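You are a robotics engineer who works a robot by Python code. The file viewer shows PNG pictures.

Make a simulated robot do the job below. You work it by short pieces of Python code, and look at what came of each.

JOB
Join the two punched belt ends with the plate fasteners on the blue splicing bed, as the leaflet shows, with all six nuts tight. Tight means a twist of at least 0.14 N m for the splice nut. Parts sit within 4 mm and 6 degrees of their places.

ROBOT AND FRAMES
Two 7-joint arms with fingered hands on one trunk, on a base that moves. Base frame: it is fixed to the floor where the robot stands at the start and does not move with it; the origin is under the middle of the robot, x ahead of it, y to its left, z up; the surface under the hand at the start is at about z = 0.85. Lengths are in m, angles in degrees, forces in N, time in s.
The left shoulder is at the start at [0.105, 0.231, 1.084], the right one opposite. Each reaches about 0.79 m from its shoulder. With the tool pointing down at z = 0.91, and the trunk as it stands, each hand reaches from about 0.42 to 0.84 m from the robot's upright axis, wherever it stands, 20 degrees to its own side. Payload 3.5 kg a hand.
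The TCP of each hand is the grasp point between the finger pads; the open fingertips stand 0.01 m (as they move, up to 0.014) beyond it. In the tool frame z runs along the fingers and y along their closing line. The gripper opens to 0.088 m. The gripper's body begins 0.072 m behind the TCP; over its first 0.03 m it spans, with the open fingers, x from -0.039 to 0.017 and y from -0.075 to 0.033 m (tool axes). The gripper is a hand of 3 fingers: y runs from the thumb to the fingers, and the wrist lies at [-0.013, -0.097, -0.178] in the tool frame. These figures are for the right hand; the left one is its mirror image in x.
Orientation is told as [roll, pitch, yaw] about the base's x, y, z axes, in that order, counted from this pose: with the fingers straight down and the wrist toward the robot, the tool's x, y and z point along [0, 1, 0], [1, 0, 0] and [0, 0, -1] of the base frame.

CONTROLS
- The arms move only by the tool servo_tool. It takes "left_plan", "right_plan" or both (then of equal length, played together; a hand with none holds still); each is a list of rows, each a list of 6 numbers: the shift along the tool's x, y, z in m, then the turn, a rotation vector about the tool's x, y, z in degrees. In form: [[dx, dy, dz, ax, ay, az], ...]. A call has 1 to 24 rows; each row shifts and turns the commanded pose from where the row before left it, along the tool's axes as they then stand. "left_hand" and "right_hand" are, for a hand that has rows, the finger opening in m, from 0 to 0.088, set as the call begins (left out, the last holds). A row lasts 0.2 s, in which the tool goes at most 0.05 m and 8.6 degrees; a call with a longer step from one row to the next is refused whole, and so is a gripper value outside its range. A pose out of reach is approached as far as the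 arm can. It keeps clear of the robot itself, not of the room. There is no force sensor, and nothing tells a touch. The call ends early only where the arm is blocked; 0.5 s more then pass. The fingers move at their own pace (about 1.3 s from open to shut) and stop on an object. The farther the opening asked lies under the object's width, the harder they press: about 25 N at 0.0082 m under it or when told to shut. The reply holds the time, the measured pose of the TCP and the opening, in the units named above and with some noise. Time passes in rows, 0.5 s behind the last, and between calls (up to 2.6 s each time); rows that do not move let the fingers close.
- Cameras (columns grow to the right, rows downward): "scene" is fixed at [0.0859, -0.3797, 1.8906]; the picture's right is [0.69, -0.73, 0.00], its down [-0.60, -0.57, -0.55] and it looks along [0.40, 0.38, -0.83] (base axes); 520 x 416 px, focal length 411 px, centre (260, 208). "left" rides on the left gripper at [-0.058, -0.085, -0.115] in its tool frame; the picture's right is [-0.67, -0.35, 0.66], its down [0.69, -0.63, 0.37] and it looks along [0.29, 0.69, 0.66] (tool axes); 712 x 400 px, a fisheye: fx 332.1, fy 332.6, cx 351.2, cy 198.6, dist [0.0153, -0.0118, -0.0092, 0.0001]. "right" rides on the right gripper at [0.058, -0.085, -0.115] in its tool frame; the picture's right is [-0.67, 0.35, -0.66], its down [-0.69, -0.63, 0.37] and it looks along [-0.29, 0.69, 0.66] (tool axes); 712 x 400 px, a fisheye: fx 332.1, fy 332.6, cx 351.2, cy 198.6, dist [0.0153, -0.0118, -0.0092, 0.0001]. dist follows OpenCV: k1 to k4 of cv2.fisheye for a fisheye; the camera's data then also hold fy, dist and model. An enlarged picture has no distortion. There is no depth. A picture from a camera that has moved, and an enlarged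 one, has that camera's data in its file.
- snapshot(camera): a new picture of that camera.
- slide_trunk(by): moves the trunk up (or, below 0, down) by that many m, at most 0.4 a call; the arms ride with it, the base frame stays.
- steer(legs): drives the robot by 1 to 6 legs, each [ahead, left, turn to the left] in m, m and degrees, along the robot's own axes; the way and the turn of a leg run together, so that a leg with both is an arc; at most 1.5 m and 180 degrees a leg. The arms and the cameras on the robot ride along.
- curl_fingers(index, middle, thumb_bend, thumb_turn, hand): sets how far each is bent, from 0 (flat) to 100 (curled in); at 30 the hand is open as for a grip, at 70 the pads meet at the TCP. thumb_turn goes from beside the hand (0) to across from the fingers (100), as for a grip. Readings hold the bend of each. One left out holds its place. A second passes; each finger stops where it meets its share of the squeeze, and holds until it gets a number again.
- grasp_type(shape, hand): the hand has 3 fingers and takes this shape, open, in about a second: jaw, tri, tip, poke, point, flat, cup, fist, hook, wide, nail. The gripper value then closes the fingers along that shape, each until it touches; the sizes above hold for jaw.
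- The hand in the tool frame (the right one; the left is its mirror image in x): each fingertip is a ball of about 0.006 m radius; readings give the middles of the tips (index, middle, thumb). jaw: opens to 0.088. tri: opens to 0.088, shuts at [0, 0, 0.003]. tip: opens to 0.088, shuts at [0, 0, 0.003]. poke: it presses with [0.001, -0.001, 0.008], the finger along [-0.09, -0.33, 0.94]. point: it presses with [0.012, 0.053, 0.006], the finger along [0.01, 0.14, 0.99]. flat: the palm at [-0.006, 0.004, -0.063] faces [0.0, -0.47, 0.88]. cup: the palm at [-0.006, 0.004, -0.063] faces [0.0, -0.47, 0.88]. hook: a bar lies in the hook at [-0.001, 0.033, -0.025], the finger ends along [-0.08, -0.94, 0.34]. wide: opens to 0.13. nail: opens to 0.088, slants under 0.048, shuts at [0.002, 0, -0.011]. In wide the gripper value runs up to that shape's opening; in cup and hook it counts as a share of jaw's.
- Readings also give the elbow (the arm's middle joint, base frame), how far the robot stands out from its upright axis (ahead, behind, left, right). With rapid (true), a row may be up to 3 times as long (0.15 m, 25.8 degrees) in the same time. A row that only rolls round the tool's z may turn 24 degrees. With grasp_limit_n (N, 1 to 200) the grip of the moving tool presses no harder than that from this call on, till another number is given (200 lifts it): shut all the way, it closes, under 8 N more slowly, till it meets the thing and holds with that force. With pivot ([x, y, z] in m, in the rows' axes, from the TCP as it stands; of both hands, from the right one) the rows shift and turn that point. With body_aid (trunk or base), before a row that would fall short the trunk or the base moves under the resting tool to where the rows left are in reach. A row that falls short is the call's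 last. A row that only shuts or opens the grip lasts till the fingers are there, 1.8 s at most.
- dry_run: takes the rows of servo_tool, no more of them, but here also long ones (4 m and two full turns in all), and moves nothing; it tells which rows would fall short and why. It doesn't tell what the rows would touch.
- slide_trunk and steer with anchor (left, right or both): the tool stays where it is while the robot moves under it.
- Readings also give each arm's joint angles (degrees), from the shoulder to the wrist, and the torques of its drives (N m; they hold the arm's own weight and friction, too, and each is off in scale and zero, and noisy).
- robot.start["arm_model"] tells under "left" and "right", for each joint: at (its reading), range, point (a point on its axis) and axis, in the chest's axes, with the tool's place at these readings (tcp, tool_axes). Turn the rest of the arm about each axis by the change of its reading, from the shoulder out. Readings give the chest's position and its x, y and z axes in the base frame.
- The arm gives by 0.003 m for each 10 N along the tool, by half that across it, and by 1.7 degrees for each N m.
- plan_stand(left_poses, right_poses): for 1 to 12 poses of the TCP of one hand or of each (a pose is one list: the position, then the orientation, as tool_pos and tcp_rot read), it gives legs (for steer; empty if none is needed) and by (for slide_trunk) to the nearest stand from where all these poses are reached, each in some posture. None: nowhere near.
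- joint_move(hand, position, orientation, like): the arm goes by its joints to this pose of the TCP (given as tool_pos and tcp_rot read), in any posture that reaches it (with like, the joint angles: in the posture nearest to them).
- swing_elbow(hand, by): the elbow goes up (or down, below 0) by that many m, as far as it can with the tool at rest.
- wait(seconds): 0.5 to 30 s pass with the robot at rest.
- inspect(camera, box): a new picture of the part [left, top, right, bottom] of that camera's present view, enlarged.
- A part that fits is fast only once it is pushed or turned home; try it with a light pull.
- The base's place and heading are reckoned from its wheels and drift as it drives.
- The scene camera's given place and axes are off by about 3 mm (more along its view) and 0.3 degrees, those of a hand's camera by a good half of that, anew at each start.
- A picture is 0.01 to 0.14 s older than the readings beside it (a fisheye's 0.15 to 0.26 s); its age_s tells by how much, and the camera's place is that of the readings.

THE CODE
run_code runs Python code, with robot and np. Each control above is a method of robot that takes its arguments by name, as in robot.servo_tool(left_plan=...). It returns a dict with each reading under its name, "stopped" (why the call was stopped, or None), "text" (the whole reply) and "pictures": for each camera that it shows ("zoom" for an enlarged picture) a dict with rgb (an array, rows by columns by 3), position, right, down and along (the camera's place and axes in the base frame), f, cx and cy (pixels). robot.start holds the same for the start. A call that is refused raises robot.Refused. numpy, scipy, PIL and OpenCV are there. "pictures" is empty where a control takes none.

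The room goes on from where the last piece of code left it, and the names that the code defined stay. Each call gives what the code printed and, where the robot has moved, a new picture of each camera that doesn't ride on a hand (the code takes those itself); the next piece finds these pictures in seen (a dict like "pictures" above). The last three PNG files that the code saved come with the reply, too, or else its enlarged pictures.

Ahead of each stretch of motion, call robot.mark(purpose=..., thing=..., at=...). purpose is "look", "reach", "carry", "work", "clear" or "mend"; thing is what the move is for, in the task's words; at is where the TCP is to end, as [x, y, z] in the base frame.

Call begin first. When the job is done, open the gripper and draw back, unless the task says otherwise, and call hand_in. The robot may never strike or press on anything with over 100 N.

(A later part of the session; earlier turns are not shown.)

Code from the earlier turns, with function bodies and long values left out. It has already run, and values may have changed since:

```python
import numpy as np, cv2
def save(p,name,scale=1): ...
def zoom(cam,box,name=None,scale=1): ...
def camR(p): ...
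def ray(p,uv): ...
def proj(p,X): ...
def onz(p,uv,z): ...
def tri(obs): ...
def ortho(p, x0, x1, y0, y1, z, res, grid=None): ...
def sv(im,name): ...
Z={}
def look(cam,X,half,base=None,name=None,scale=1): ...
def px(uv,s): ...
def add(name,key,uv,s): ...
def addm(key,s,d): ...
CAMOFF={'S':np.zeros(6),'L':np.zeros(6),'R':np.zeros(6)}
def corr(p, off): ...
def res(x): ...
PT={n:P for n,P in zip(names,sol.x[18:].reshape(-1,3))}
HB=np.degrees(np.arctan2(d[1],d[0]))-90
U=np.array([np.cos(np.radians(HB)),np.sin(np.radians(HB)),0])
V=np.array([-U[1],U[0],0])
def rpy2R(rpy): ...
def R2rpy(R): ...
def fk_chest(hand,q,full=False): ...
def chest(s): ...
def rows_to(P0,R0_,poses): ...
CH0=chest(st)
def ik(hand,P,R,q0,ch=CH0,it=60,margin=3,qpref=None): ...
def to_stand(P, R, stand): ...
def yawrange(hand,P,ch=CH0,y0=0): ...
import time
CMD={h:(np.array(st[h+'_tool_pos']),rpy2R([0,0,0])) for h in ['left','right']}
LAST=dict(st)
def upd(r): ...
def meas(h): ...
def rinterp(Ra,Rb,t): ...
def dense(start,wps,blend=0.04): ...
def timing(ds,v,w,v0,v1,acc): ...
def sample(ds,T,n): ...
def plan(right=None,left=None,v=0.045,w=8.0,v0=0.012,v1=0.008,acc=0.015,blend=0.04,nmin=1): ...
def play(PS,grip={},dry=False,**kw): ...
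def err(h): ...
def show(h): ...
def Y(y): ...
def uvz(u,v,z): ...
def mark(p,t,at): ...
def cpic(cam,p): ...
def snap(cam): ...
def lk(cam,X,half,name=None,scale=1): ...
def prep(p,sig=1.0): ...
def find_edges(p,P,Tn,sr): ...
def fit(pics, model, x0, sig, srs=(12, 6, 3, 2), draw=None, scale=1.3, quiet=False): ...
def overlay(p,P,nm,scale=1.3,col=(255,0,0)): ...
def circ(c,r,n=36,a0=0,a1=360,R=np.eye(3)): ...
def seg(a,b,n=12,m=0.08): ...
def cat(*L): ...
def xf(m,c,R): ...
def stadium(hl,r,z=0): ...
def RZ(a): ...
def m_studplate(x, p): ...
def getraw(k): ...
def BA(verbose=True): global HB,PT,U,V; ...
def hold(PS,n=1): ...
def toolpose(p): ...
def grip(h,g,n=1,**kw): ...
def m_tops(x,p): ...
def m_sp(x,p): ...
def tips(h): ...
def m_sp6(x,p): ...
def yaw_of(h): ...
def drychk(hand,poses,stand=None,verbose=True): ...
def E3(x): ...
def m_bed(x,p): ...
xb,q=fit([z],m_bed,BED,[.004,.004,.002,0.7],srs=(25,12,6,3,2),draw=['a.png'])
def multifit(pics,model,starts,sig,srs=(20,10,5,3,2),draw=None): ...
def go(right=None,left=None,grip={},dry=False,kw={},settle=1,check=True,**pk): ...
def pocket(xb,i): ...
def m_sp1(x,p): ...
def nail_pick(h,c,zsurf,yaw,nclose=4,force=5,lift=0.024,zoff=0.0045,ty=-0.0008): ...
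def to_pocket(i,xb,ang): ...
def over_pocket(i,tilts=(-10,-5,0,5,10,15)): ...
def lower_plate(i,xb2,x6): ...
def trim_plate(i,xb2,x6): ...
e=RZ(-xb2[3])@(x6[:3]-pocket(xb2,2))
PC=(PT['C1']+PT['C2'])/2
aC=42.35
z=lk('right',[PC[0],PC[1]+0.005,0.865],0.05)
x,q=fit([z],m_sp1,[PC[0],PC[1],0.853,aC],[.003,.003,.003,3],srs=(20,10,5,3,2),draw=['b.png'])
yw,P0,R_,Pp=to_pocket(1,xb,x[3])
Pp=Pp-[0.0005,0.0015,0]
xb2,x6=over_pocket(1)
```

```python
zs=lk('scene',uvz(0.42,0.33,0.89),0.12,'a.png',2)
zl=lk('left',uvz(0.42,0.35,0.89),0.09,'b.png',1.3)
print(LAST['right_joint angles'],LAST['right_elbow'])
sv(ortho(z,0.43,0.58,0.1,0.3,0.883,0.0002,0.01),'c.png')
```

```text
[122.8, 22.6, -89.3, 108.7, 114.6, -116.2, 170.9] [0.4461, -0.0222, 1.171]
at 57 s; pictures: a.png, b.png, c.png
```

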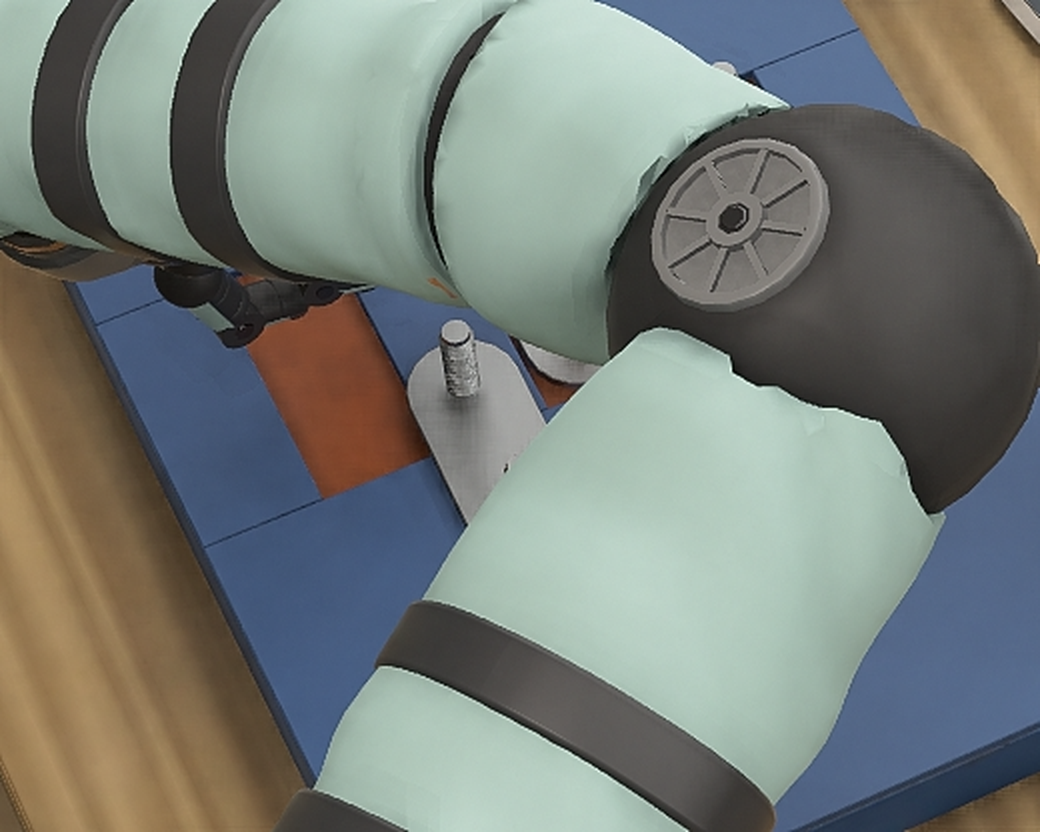

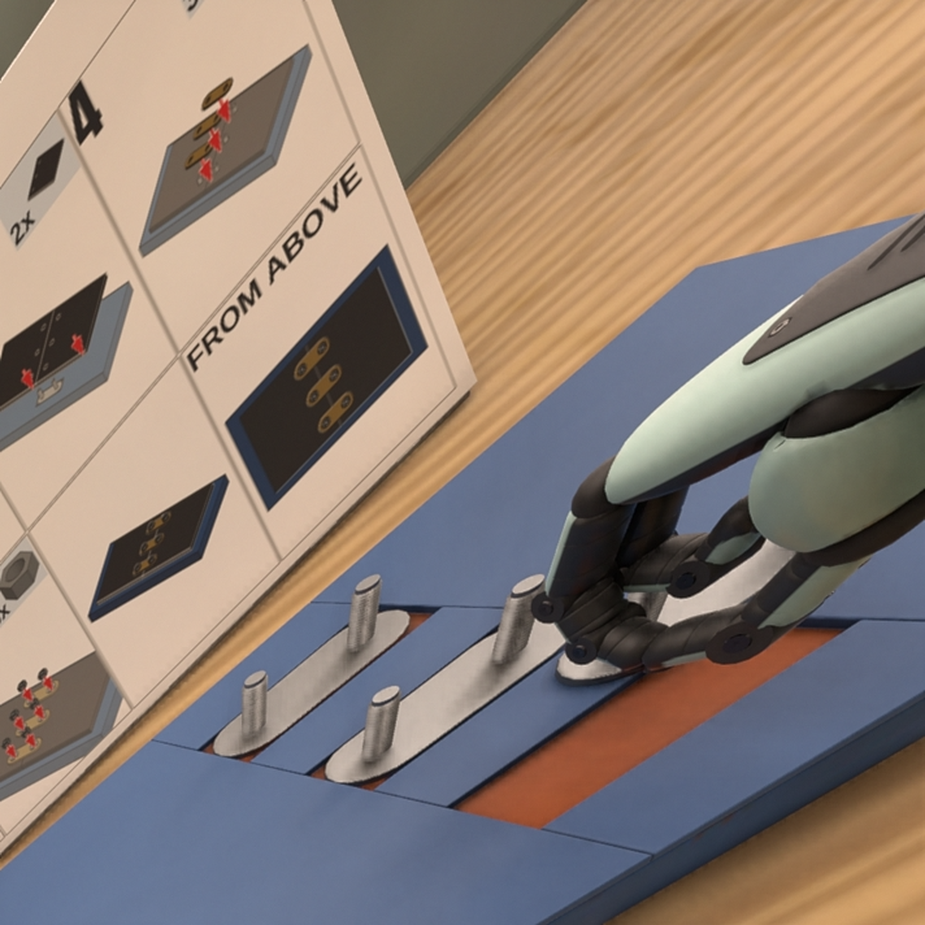

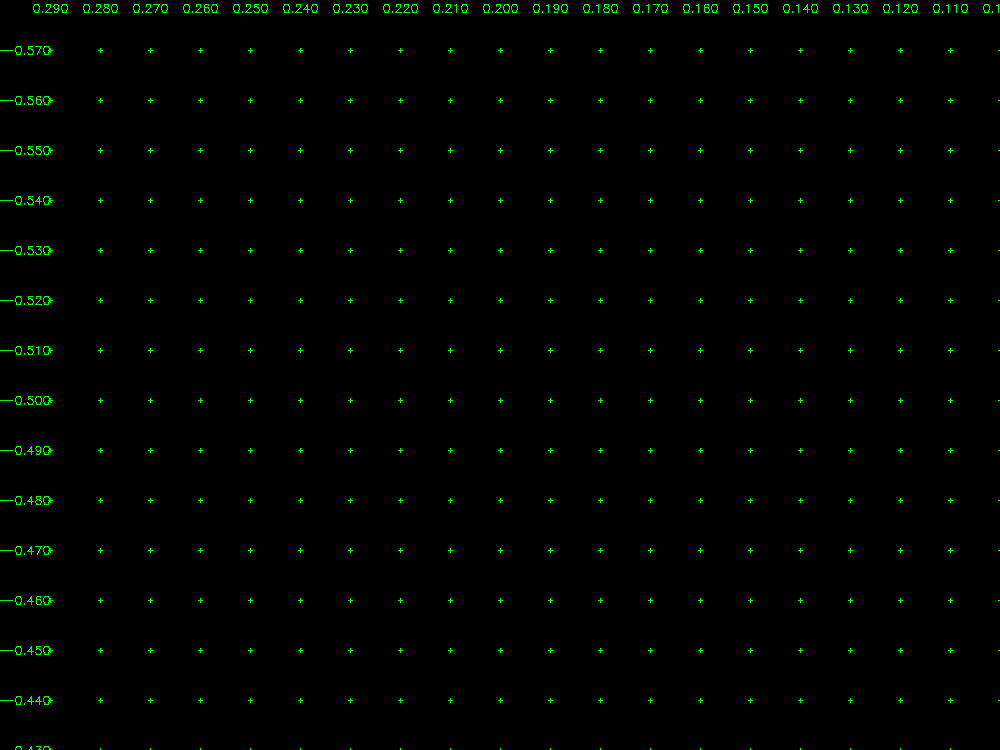

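```python
a=onz(zs,px((456,330),2),0.9105); print(a,a@U,a@V)
xs,q=multifit([zs],m_sp1,[list(a-V*0.025-[0,0,0.028])+[t] for t in (66,70,74)],[.002,.002,.0005,3],srs=(8,4,2),draw=['c.png']); print(xs,xs[:3]@U,xs[:3]@V)
mark('mend','bottom plate with studs',[xs[0],xs[1],0.875])
P0,R_=CMD['right']
r=go(right=[(P0+[0,0,0.022],R_),([xs[0]+0.001,xs[1]+0.001,0.924],Y(xs[3]-90)),([xs[0]+0.001,xs[1]+0.001,0.912],Y(xs[3]-90))],blend=0.01,v=0.02,v1=0.004,settle=2,grip={'right':0.044})
z=lk('right',[xs[0],xs[1]+0.01,0.895],0.06)
x,q=fit([z],m_sp1,xs,[.003,.003,.003,3],srs=(20,10,5,3,2),draw=['b.png']); print(x); print(tips('right'),LAST['right_fingertips'],LAST['right_joint angles'])
```

```text
[0.5073 0.19   0.9105] 0.4118694371962956 0.35182929297048593
fit inliers/total/med (70, 104, 0.11)
[ 0.4975  0.1668  0.8826 67.8696] 0.41061235566427784 0.3267899986611551
right t 58.2 [0.4978, 0.1685, 0.9131] [-0.1, 0.2, -22.0] gap 0.0429 err [-0.7  0.7  1.1] [-0.02  0.22  0.13]
fit inliers/total/med (59, 104, 0.22)
[ 0.4955  0.1661  0.8837 68.9008]
[[0.5234 0.1576 0.9242]
 [0.4929 0.1639 0.9531]
 [0.4712 0.1786 0.9238]] [[-0.0005, 0.0278, -0.0112], [-0.0062, -0.0029, -0.04], [-0.0006, -0.0285, -0.0106]] [121.9, 33.8, -89.7, 117.5, 114.0, -116.0, 170.1]
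at 58 s; pictures: scene, c.png, b.png
```

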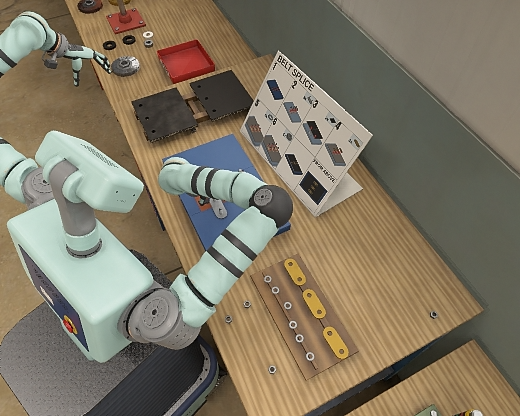

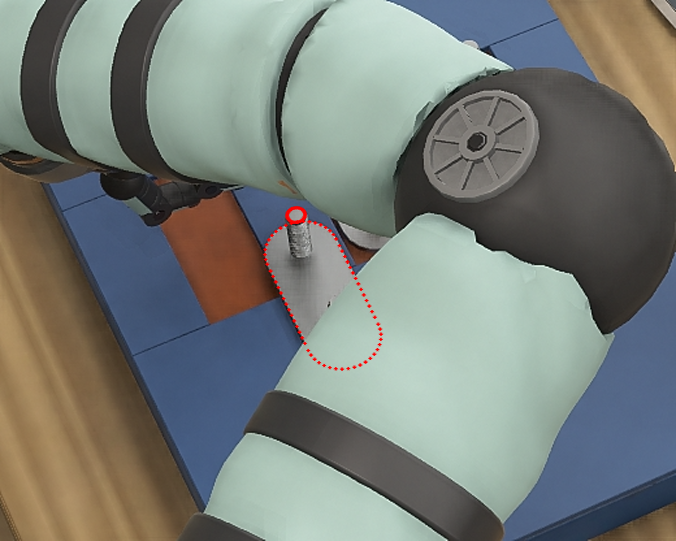

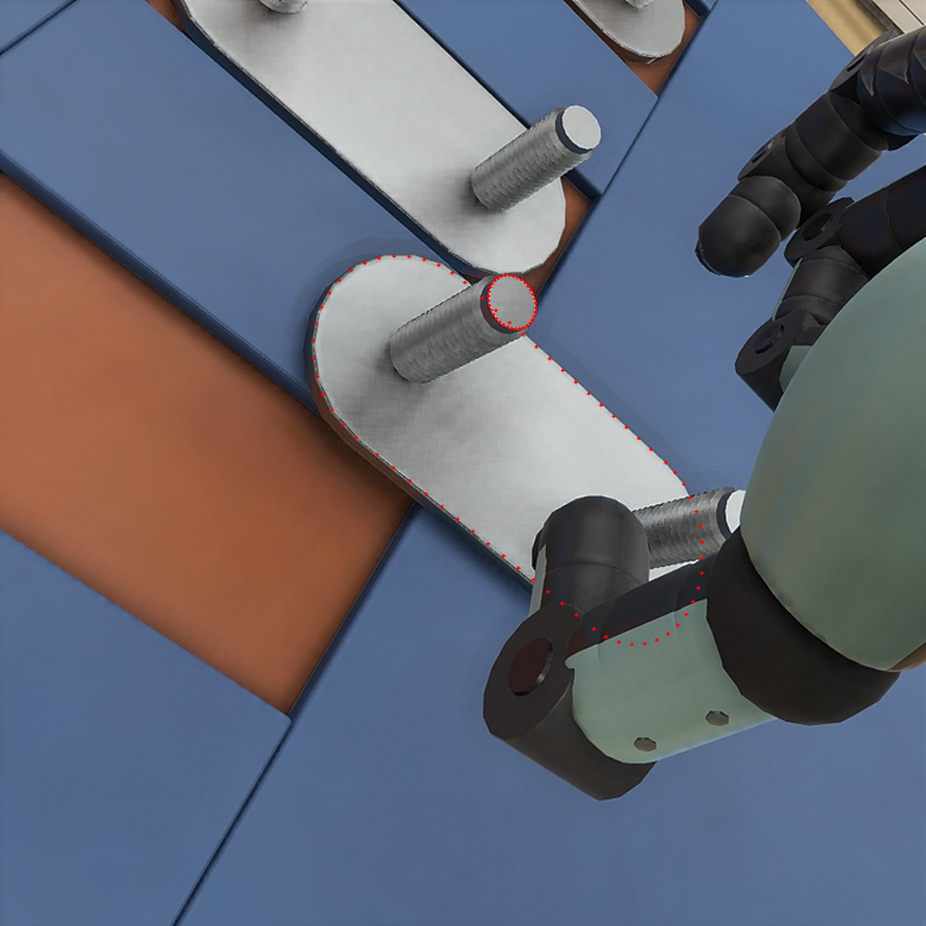

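```python
x[3]-=0.7
nail_pick('right',x[:2],x[2]-0.003,x[3]-90)
mark('carry','bottom plate with studs',pocket(xb,1)+[0,0,-0.003])
yw,P0,R_,Pp=to_pocket(1,xb,x[3]); Pp=Pp-[0.0005,0.0015,0.006]
r=go(right=[(P0+[0,0,0.022],R_),(Pp,Y(yw))],v=0.012,acc=0.004,v0=0.005,v1=0.003,blend=0.008,settle=2)
xb2,x6=over_pocket(1)
```

```text
shift [-0.0018 -0.002  -0.0388]
right t 59.5 [0.497, 0.165, 0.8746] [-0.1, 0.1, -21.9] gap 0.0435 err [ 0.2 -0.8  1.4] [-0.06  0.13  0.03]
right t 60.8 [0.4963, 0.165, 0.8751] [-0.1, 0.2, -21.9] gap 0.0303 err [-0.5 -0.8  1.9] [-0.02  0.22  0.03]
[70.0, 95.0, 45.0, 100.0] [[0.0004, 0.0187, -0.0103], [-0.0068, -0.0026, -0.0423], [0.0005, -0.0226, -0.0112]]
right t 62.9 [0.486, 0.2265, 0.8964] [-0.2, 0.1, -20.4] gap 0.0285 err [-0.6  0.9  1.1] [-0.15  0.16 -0.3 ]
fit inliers/total/med (81, 236, 0.24)
[  0.5513   0.2011   0.8799 -19.9777]
fit inliers/total/med (61, 104, 0.12)
[ 0.4861  0.2254  0.9025 69.5125 -1.9019 14.2863] [0.0004 0.0005 0.0226]
at 63 s; pictures: scene, a.png, b.png
```

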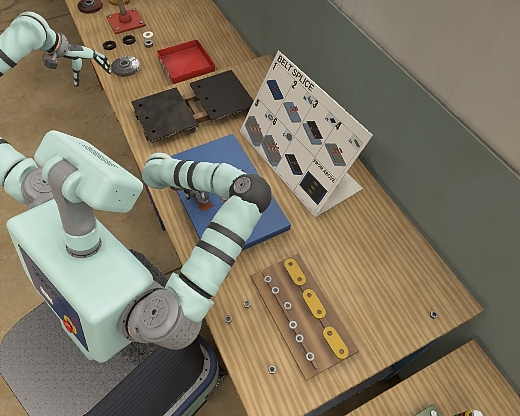

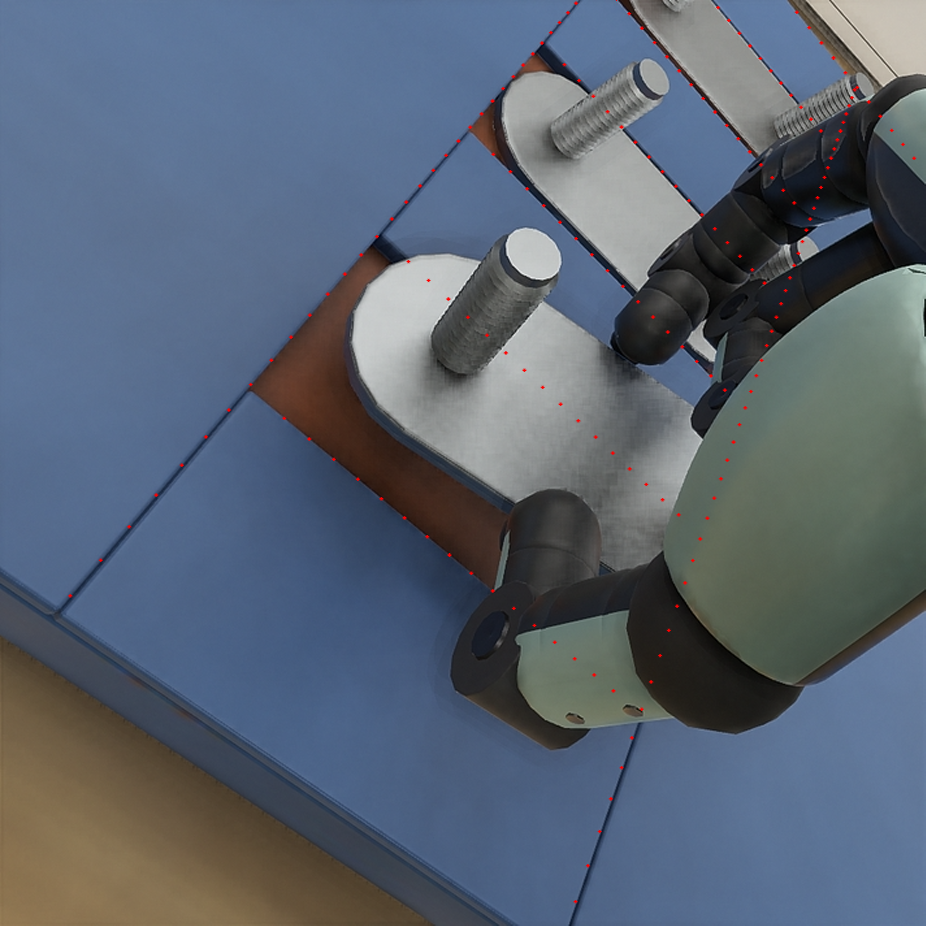

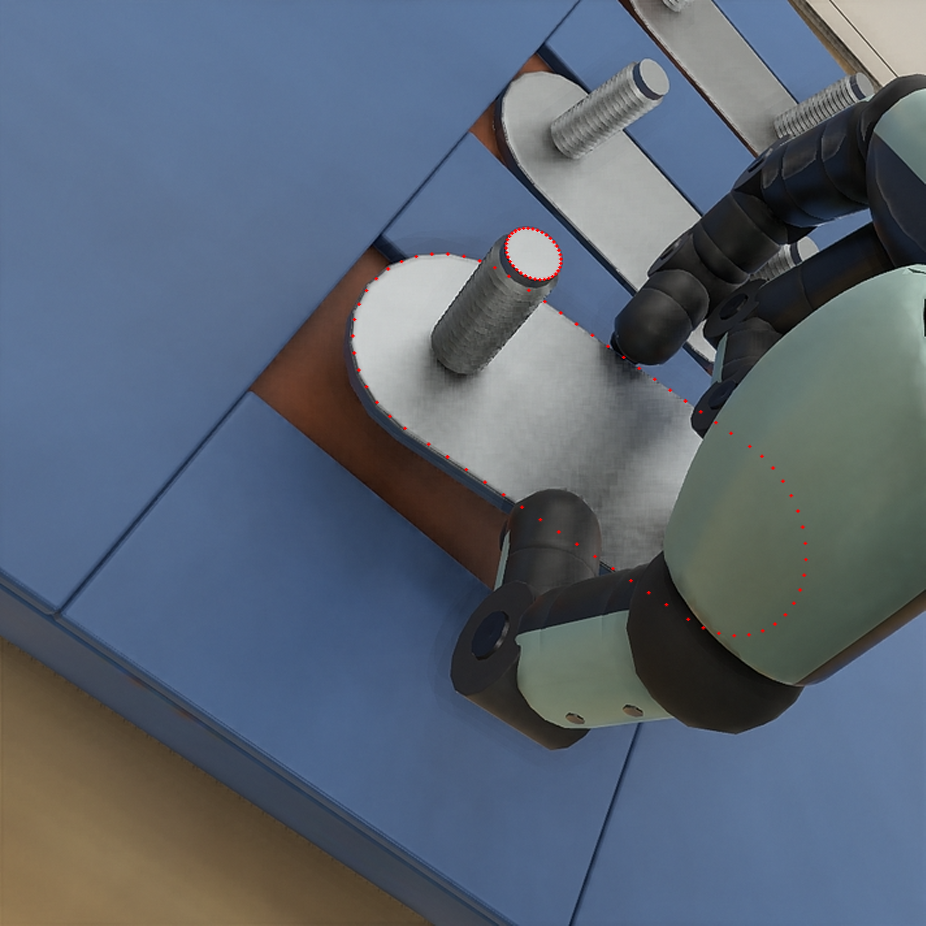

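```python
x6b=x6.copy(); x6b[:3]-=U*0.0005+V*0.0005
lower_plate(1,xb2,x6b)
xb2,x6=over_pocket(1,(0,3,6))
e=RZ(-xb2[3])@(x6[:3]-pocket(xb2,1))
if abs(e[0]-0.0004)<0.001 and abs(e[1]-0.0003)<0.001:
    mark('clear','bottom plate with studs',CMD['right'][0]+[0,0,0.04])
    grip('right',0.044,n=2); xb2,x6=over_pocket(1,(0,3))
```

```text
[ 0.0001 -0.     -0.0191]
right t 63.8 [0.4885, 0.2265, 0.878] [-0.3, 0.3, -19.8] gap 0.0285 err [1.8 0.9 1.9] [-0.18  0.38 -0.21]
fit inliers/total/med (81, 236, 0.24)
[  0.5512   0.203    0.8788 -19.8834]
fit inliers/total/med (60, 104, 0.11)
[ 0.4865  0.226   0.8842 70.376  -2.1969  7.792 ] [ 0.0013 -0.0004  0.0054]
right t 65.2 [0.4882, 0.2262, 0.8775] [-0.2, 0.2, -19.8] gap 0.0433 err [1.5 0.6 1.4] [-0.12  0.26 -0.21]
[57.0, 93.0, 38.0, 100.0] [[-0.0008, 0.0279, -0.0107], [-0.0065, -0.0034, -0.0407], [0.0002, -0.0293, -0.0106]]
fit inliers/total/med (70, 236, 0.26)
[  0.5512   0.2026   0.8804 -19.861 ]
fit inliers/total/med (64, 104, 0.07)
[ 0.4862  0.2257  0.8806 70.1243 -0.7779  0.3571] [ 0.001  -0.0004  0.0003]
at 65 s; pictures: scene, a.png, b.png
```

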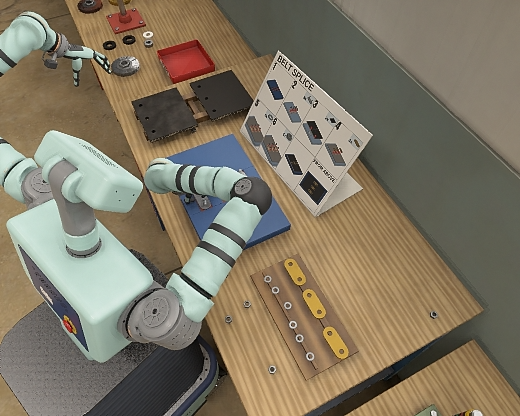

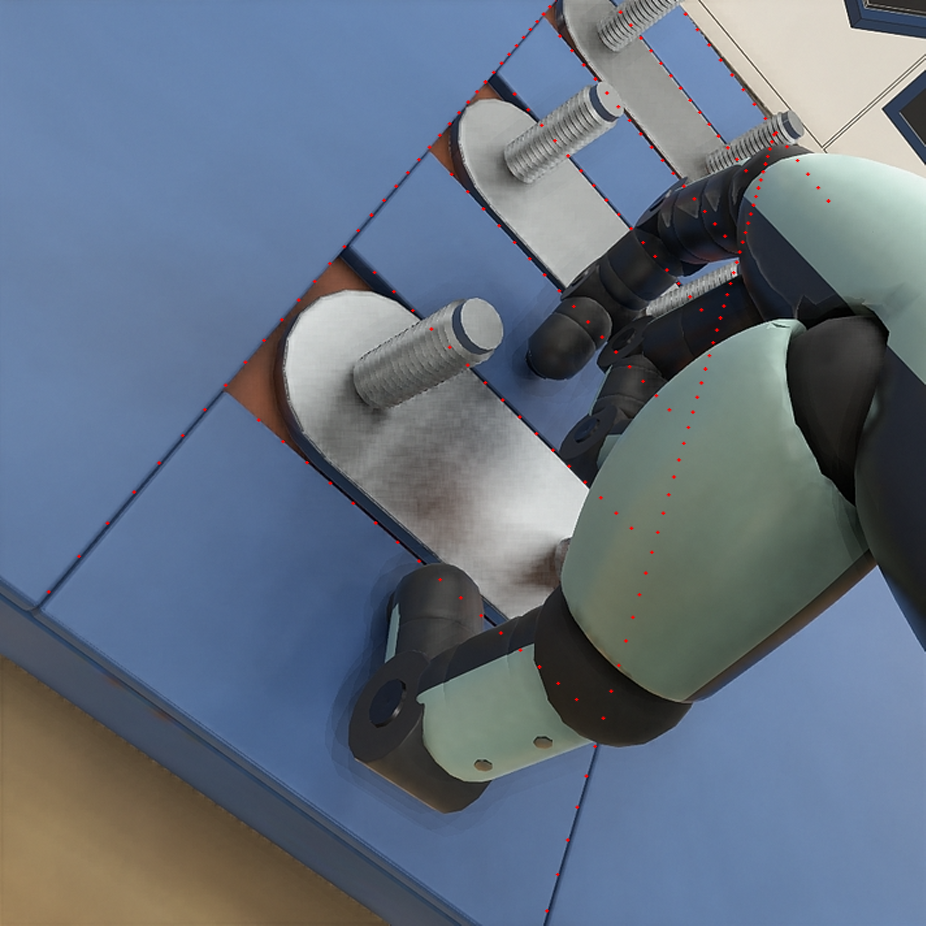

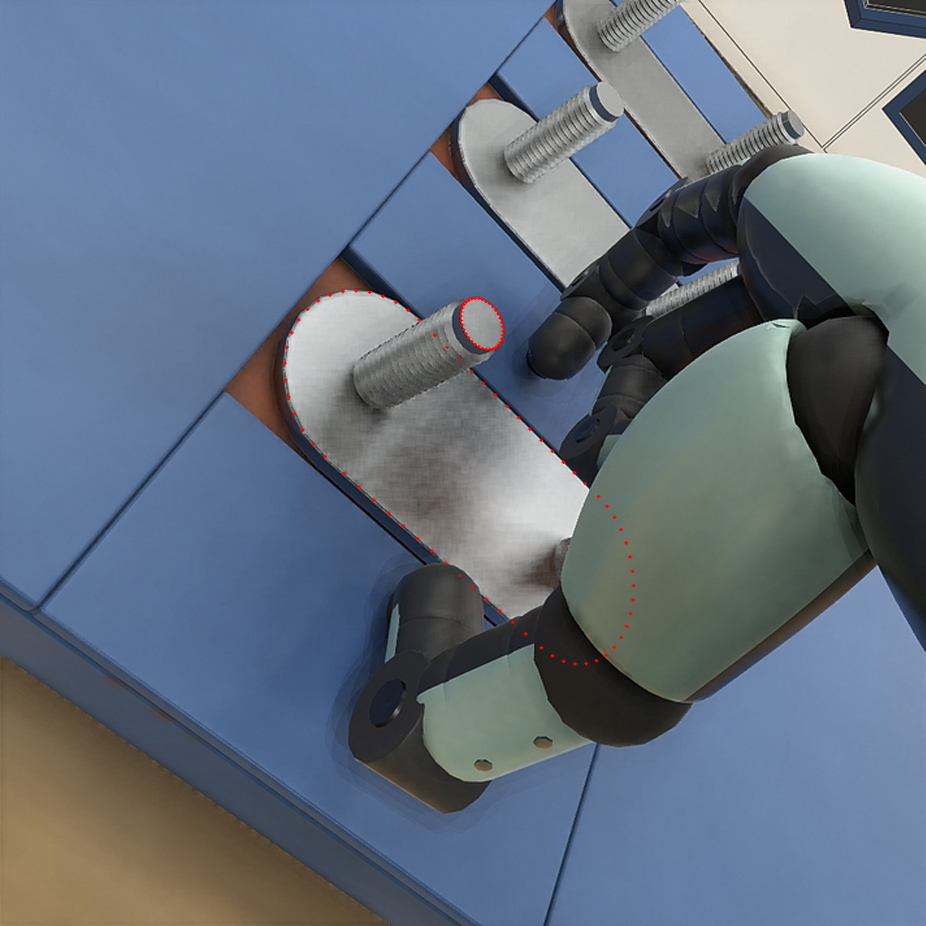

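```python
save(snap('left'),'a.png',1.5)
zl1=lk('left',uvz(0.32,0.77,0.87),0.13,'b.png',1.4)
zs1=lk('scene',uvz(0.36,0.72,0.87),0.11,'c.png',2)
```

```text
at 65 s; pictures: a.png, b.png, c.png
```

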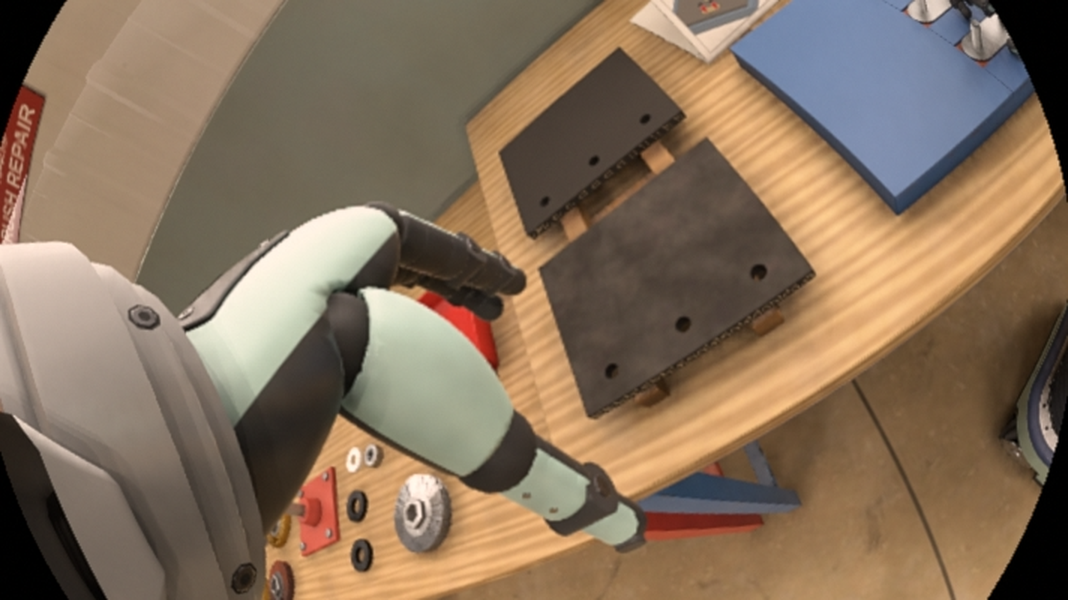

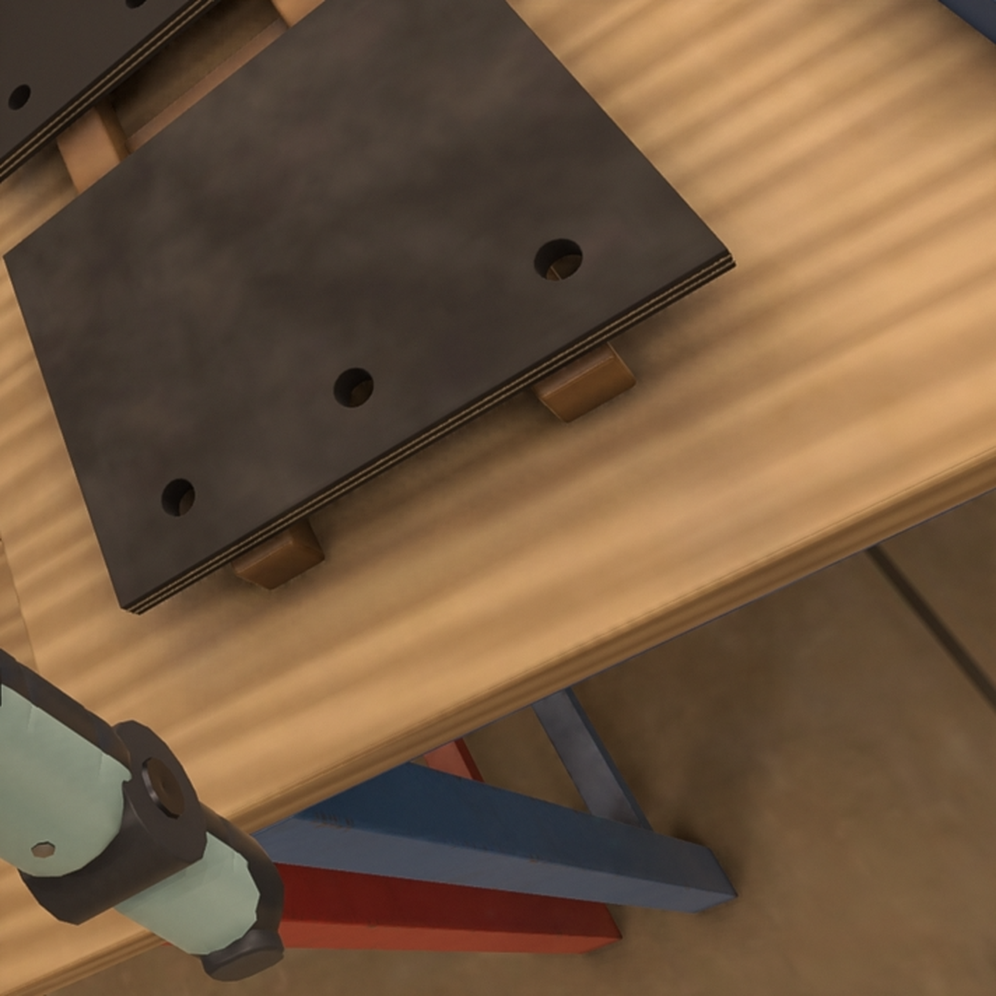

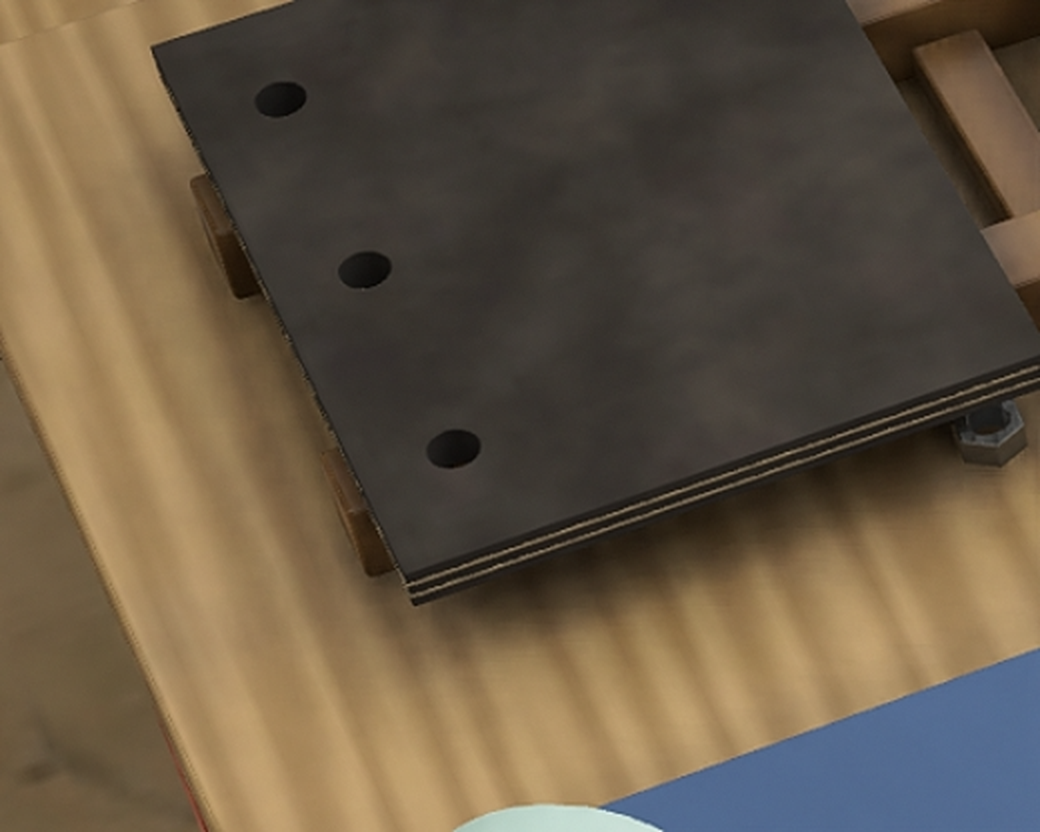

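```python
def uvp(P): return np.array([P@U,P@V,P[2]]).round(4)
for nm,uv,z_ in [('rail R bottom r',(636,383),.8496),('rail R bottom l',(568,422),.8496),('rail L bottom r',(325,559),.8496),('rail L bottom l',(271,590),.8496),('belt nr top',(726,248),.8855),('belt nl top',(120,606),.8855),('bench edge',(800,572),.8496),('bench left',(25,630),.8496)]:
    print(nm,uvp(onz(zl1,px(uv,1.4),z_)))
for z_ in (0.873,0.8745,0.8755,0.877): print(z_,uvp(onz(zs1,px((413,605),2),z_)),uvp(onz(zs1,px((405,574),2),0.8855)),uvp(onz(zl1,px((736,266),1.4),z_)))
def m_belt(x,p,rh=None,holes=True): # origin: middle hole, top face; local x toward the body of the belt, y along the holes
    r=x[6] if len(x)>6 else RH
    L=[circ([0,c,0],r,24) for c in (-0.07,0,0.07)]
    e=EH
    L+=[seg([-e,-0.105,0],[-e,0.105,0],24),seg([0.17-e,-0.105,0],[0.17-e,0.105,0],24),seg([-e,-0.105,0],[0.17-e,-0.105,0],20),seg([-e,0.105,0],[0.17-e,0.105,0],20)]
    return xf(cat(*L),x[:3],E3(x))
EH=0.0245; RH=0.006
def m_holes(x,p): return xf(cat(*[circ([0,c,0],x[4],24) for c in (-0.07,0,0.07)]),x[:3],RZ(x[3]))
for p in (zl1,zs1):
    x,q=fit([p],m_holes,list(uvz(0.3393,0.7713,0.8855))+[HB,0.006],[.003,.003,.002,1,.001],srs=(8,5,3,2)); print(x,uvp(x[:3]))
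```

```text
rail R bottom r [0.3121 0.7026 0.8496]
rail R bottom l [0.3119 0.7246 0.8496]
rail L bottom r [0.3119 0.8131 0.8496]
rail L bottom l [0.3117 0.8352 0.8496]
belt nr top [0.3168 0.664  0.8855]
belt nl top [0.3172 0.8741 0.8855]
bench edge [0.2452 0.6982 0.8496]
bench left [0.3475 0.9379 0.8496]
0.873 [0.3147 0.6675 0.873 ] [0.315  0.6659 0.8855] [0.3169 0.664  0.873 ]
0.8745 [0.3146 0.6661 0.8745] [0.315  0.6659 0.8855] [0.3162 0.6641 0.8745]
0.8755 [0.3145 0.6651 0.8755] [0.315  0.6659 0.8855] [0.3157 0.6642 0.8755]
0.877 [0.3143 0.6636 0.877 ] [0.315  0.6659 0.8855] [0.315  0.6643 0.877 ]
fit inliers/total/med (68, 72, 0.06)
[  0.5822   0.6063   0.887  -19.9883   0.0066] [0.3401 0.7687 0.887 ]
fit inliers/total/med (65, 72, 0.06)
[  0.5815   0.6073   0.887  -20.0193   0.0066] [0.339  0.7694 0.887 ]
at 65 s; pictures: none, as the robot has not moved
```

```python
zs2=lk('scene',uvz(0.68,0.4,0.97),0.28,'a.png',2)
zl2=lk('left',uvz(0.68,0.5,0.97),0.22,'b.png',1.4)
```

```text
at 65 s; pictures: a.png, b.png
```

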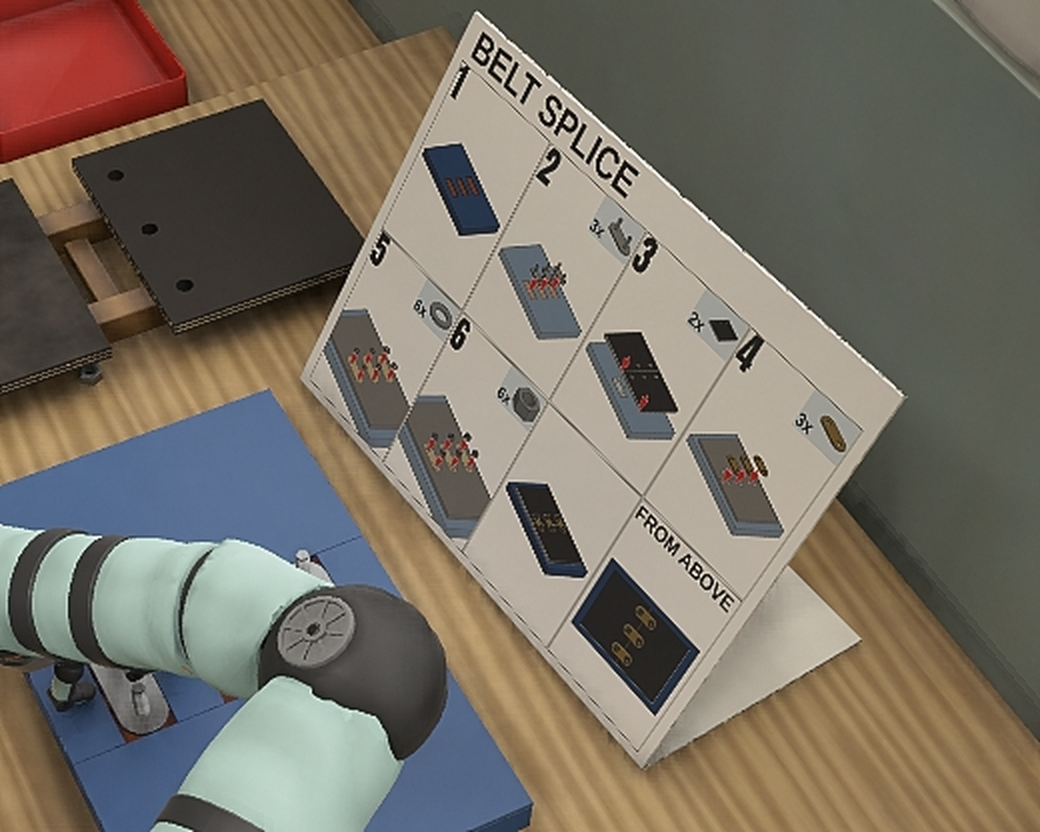

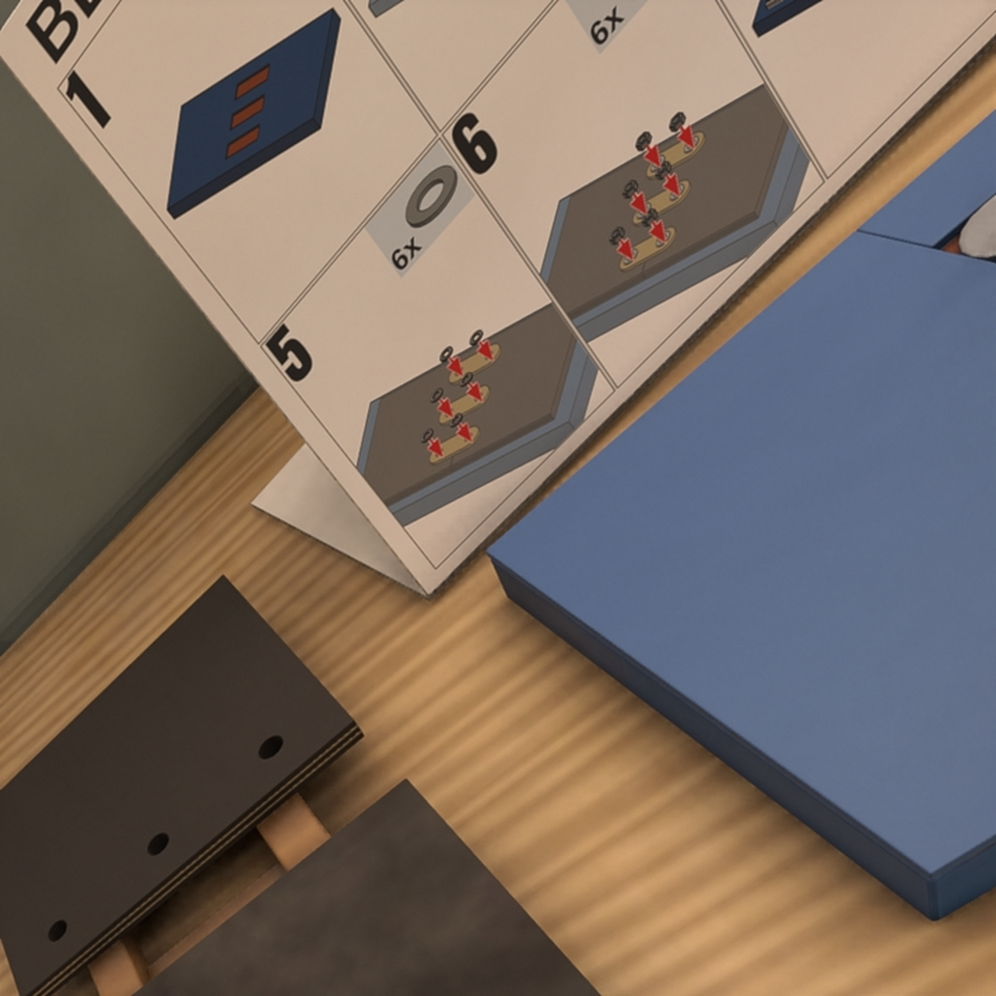

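```python
Rp=corr(Z['R_pock'],CAMOFF['R'])
TL,e=tri([(zs2,px((476,12),2)),(Rp,px((853,207),1.5))]); print(uvp(TL),e)
BL=PT['Leaf_bl']; BR=onz(zs2,px((640,762),2),BL[2]); TR=onz(zs2,px((903,396),2),TL[2])
print(uvp(BL),uvp(BR),uvp(TR),uvp(TL-BL),uvp(TR-BR))
LN=np.cross(BR-BL,TL-BL); LN/=np.linalg.norm(LN); 
if LN@U>0: LN=-LN
print('normal',uvp(LN))
def leaf_dist(P):
    P=np.atleast_2d(P); a=(BR-BL)/np.linalg.norm(BR-BL); b=np.cross(LN,a); b*=np.sign(b[2])
    d=P-BL; s=np.clip(d@a,0,np.linalg.norm(BR-BL)); t=np.clip(d@b,0,(TL-BL)@b)
    return np.linalg.norm(d-s[:,None]*a-t[:,None]*b,axis=1)
print(LAST['right_joint angles'],LAST['left_joint angles'],LAST['chest position'])
```

```text
[0.7566 0.6177 1.1145] [np.float64(0.0008491165254631077), np.float64(0.0008491165254631604)]
[0.6078 0.5996 0.856 ] [0.6595 0.1868 0.856 ] [0.8074 0.2015 1.1145] [0.1488 0.0181 0.2585] [0.1479 0.0147 0.2585]
normal [-0.8584 -0.1073  0.5017]
[119.6, 21.3, -91.0, 108.5, 110.5, -115.2, 171.4] [93.7, 127.1, -61.5, 104.0, 142.3, -82.9, 19.6] [0.1016, 0.162, 1.0672]
at 65 s; pictures: none, as the robot has not moved
```

```python
def hookR(e,T):
    e=np.array(e,float); T=np.radians(T); k=np.array([0,0,1.])
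    z_=-e*np.sin(T)-k*np.cos(T); y_=e*np.cos(T)-k*np.sin(T); return np.c_[np.cross(y_,z_),y_,z_]
def segd(a,b,c,d):
    t=np.linspace(0,1,9)[:,None]; A=a+(b-a)*t; B=c+(d-c)*t
    return np.min(np.linalg.norm(A[:,None]-B[None],axis=2))
def armpts(hand,q,ch=CH0):
    p,r,pts,axs=fk_chest(hand,q,True); c,C=ch
    return c+C@pts[1],c+C@pts[3],c+C@pts[5],c+C@p
def ik_all(hand,P,R,ch=CH0,margin=4):
    # analytic-ish sweep over the elbow swivel, by many starts
    out=[]
    for q1,q2,q3 in [(100,60,-60),(60,50,-30),(120,90,-80),(70,20,-20),(120,30,-80)]:
        for w in [(100,-100,100),(-80,100,-80),(100,-100,-80),(-80,100,100)]:
            q,ok=ik(hand,P,R,[q1,q2,q3,95,*w],ch,50,margin)
            if ok and q[1]>5: out.append(q)
    return out
def belt_hands(c,psi,T=45,off=0.0,half=0.09):
    eL=RZ(psi)@[0,1,0]; f=RZ(psi)@[1,0,0]; c=np.array(c)
    return (c+eL*half+f*off,hookR(eL,T)),(c-eL*half-f*off,hookR(-eL,T))
t=time.time()
for psi in (0,30,60,75,90):
    for c in ([0.5,0,0.9],[0.5,-0.08,0.9]):
        Lh,Rh=belt_hands(c,psi)
        for h,(P,R) in (('left',Lh),('right',Rh)):
            qs=ik_all(h,P,R); a=[q for q in qs if q[5]<0]; b=[q for q in qs if q[5]>0]
            print(psi,c,h,len(a),len(b),a[0].round() if a else None,b[0].round() if b else None)
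print(time.time()-t)
```

```text
0 [0.5, 0, 0.9] left 10 9 [ 128.   59. -114.  108.  135.  -65.  167.] [  99.   61.  -77.  108. -108.   93.  -50.]
0 [0.5, 0, 0.9] right 10 9 [ 128.   59. -114.  108.  135.  -65.  167.] [  99.   61.  -77.  108. -108.   93.  -50.]
0 [0.5, -0.08, 0.9] left 11 9 [ 135.   43. -121.  101.  144.  -57.  166.] [ 104.   48.  -79.  102. -109.   92.  -42.]
0 [0.5, -0.08, 0.9] right 11 9 [110.  74. -95. 111. 131. -81. 168.] [  94.   74.  -75.  111. -107.   94.  -61.]
30 [0.5, 0, 0.9] left 5 10 [  89.   58.  -62.  123.  122. -105. -123.] [ 100.   62.  -76.  123. -114.   92.   -4.]
30 [0.5, 0, 0.9] right 7 7 [  99.   51.  -74.   86.  134. -103.  149.] [ 102.   52.  -80.   86. -105.   99.  -95.]
30 [0.5, -0.08, 0.9] left 5 10 [  95.   43.  -66.  115.  121. -107. -115.] [ 105.   46.  -79.  115. -115.   92.    4.]
30 [0.5, -0.08, 0.9] right 7 7 [  95.   62.  -73.   90.  135. -104.  141.] [  99.   63.  -79.   90. -105.  100. -103.]
60 [0.5, 0, 0.9] left 5 10 [  98.   49.  -70.  128.  120. -105.  -77.] [ 105.   51.  -77.  128. -120.   97.   41.]
60 [0.5, 0, 0.9] right 6 5 [ 101.   35.  -73.   60.  137. -114.  115.] [ 107.   36.  -85.   61. -104.  105. -137.]
60 [0.5, -0.08, 0.9] left 5 10 [ 103.   34.  -72.  116.  119. -106.  -72.] [ 110.   35.  -79.  116. -119.   96.   45.]
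60 [0.5, -0.08, 0.9] right 6 5 [  98.   46.  -72.   68.  138. -115.  111.] [ 104.   47.  -85.   68. -105.  106. -142.]
75 [0.5, 0, 0.9] left 6 10 [ 103.   42.  -74.  125.  120. -106.  -57.] [ 107.   43.  -78.  125. -122.   99.   59.]
75 [0.5, 0, 0.9] right 7 5 [ 104.   25.  -71.   46.  137. -119.   98.] [ 110.   26.  -88.   46. -103.  109. -159.]
75 [0.5, -0.08, 0.9] left 6 10 [ 107.   27.  -75.  111.  120. -106.  -55.] [ 112.   28.  -80.  111. -120.   99.   62.]
75 [0.5, -0.08, 0.9] right 7 5 [ 100.   38.  -72.   57.  138. -119.   96.] [ 107.   39.  -87.   57. -105.  108. -161.]
90 [0.5, 0, 0.9] left 6 10 [ 107.   35.  -76.  119.  122. -106.  -40.] [ 109.   36.  -79.  119. -123.  102.   75.]
90 [0.5, 0, 0.9] right 8 4 [ 107.   13.  -70.   27.  134. -123.   79.] [ 103.   10.  -49.   27. -157.  131.  168.]
90 [0.5, -0.08, 0.9] left 6 10 [ 111.   21.  -77.  104.  122. -106.  -40.] [ 114.   21.  -80.  104. -121.  101.   75.]
90 [0.5, -0.08, 0.9] right 9 4 [ 102.   30.  -71.   48.  136. -122.   82.] [  95.   26.  -50.   48. -157.  137.  167.]
7.625608205795288
at 65 s; pictures: none, as the robot has not moved
```

```python
p=Z['R_B2']; Pt,Rt=np.array([0.6073,-0.2094,0.8713]),rpy2R([0.1,0.2,0.0])
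def onx(p,uv,xx,Pt,Rt):
    o,d=ray(p,uv); o=Rt.T@(o-Pt); d=Rt.T@d; return o+d*(xx-o[0])/d[0]
print('gap .034: tip',onx(p,px((585,440),1.3),0.005,Pt,Rt),'DIP',onx(p,px((628,336),1.3),0.0135,Pt,Rt),'PIP',onx(p,px((736,247),1.3),0.0165,Pt,Rt),'thumb IP',onx(p,px((480,740),1.3),0.007,Pt,Rt))
sv(cv2.resize(p['rgb'].astype(np.uint8),None,fx=1.3,fy=1.3),'a.png')
zs=lk('scene',LAST['left_tool_pos']+np.array([0,0,0.06]),0.13,'b.png',2)
Pl,Rl=meas('left')
def side_view(p,Pt,Rt,xx,name,res=0.00025):
    ys=np.arange(-0.13,0.09,res); zs_=np.arange(-0.16,0.03,res)
    G=np.stack(np.meshgrid(ys,zs_),-1); X=Pt+G[...,:1]*Rt[:,1]+G[...,1:]*Rt[:,2]+xx*Rt[:,0]
    uv=proj(p,X).astype(np.float32); im=cv2.remap(p['rgb'].astype(np.uint8),uv[...,0],uv[...,1],cv2.INTER_CUBIC).copy()
    for yy in np.arange(-0.12,0.09,0.02):
        for zz in np.arange(-0.14,0.03,0.02):
            cv2.drawMarker(im,(int((yy+0.13)/res),int((zz+0.16)/res)),(255,0,0) if abs(yy)+abs(zz)<1e-6 else (0,255,0),cv2.MARKER_CROSS,7,1)
    sv(im,name)
side_view(zs,Pl,Rl,-0.008,'c.png')
```

```text
gap .034: tip [0.005  0.0208 0.0041] DIP [ 0.0135  0.0255 -0.011 ] PIP [ 0.0165  0.0259 -0.0332] thumb IP [ 0.007  -0.0325 -0.0129]
at 65 s; pictures: a.png, b.png, c.png
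```

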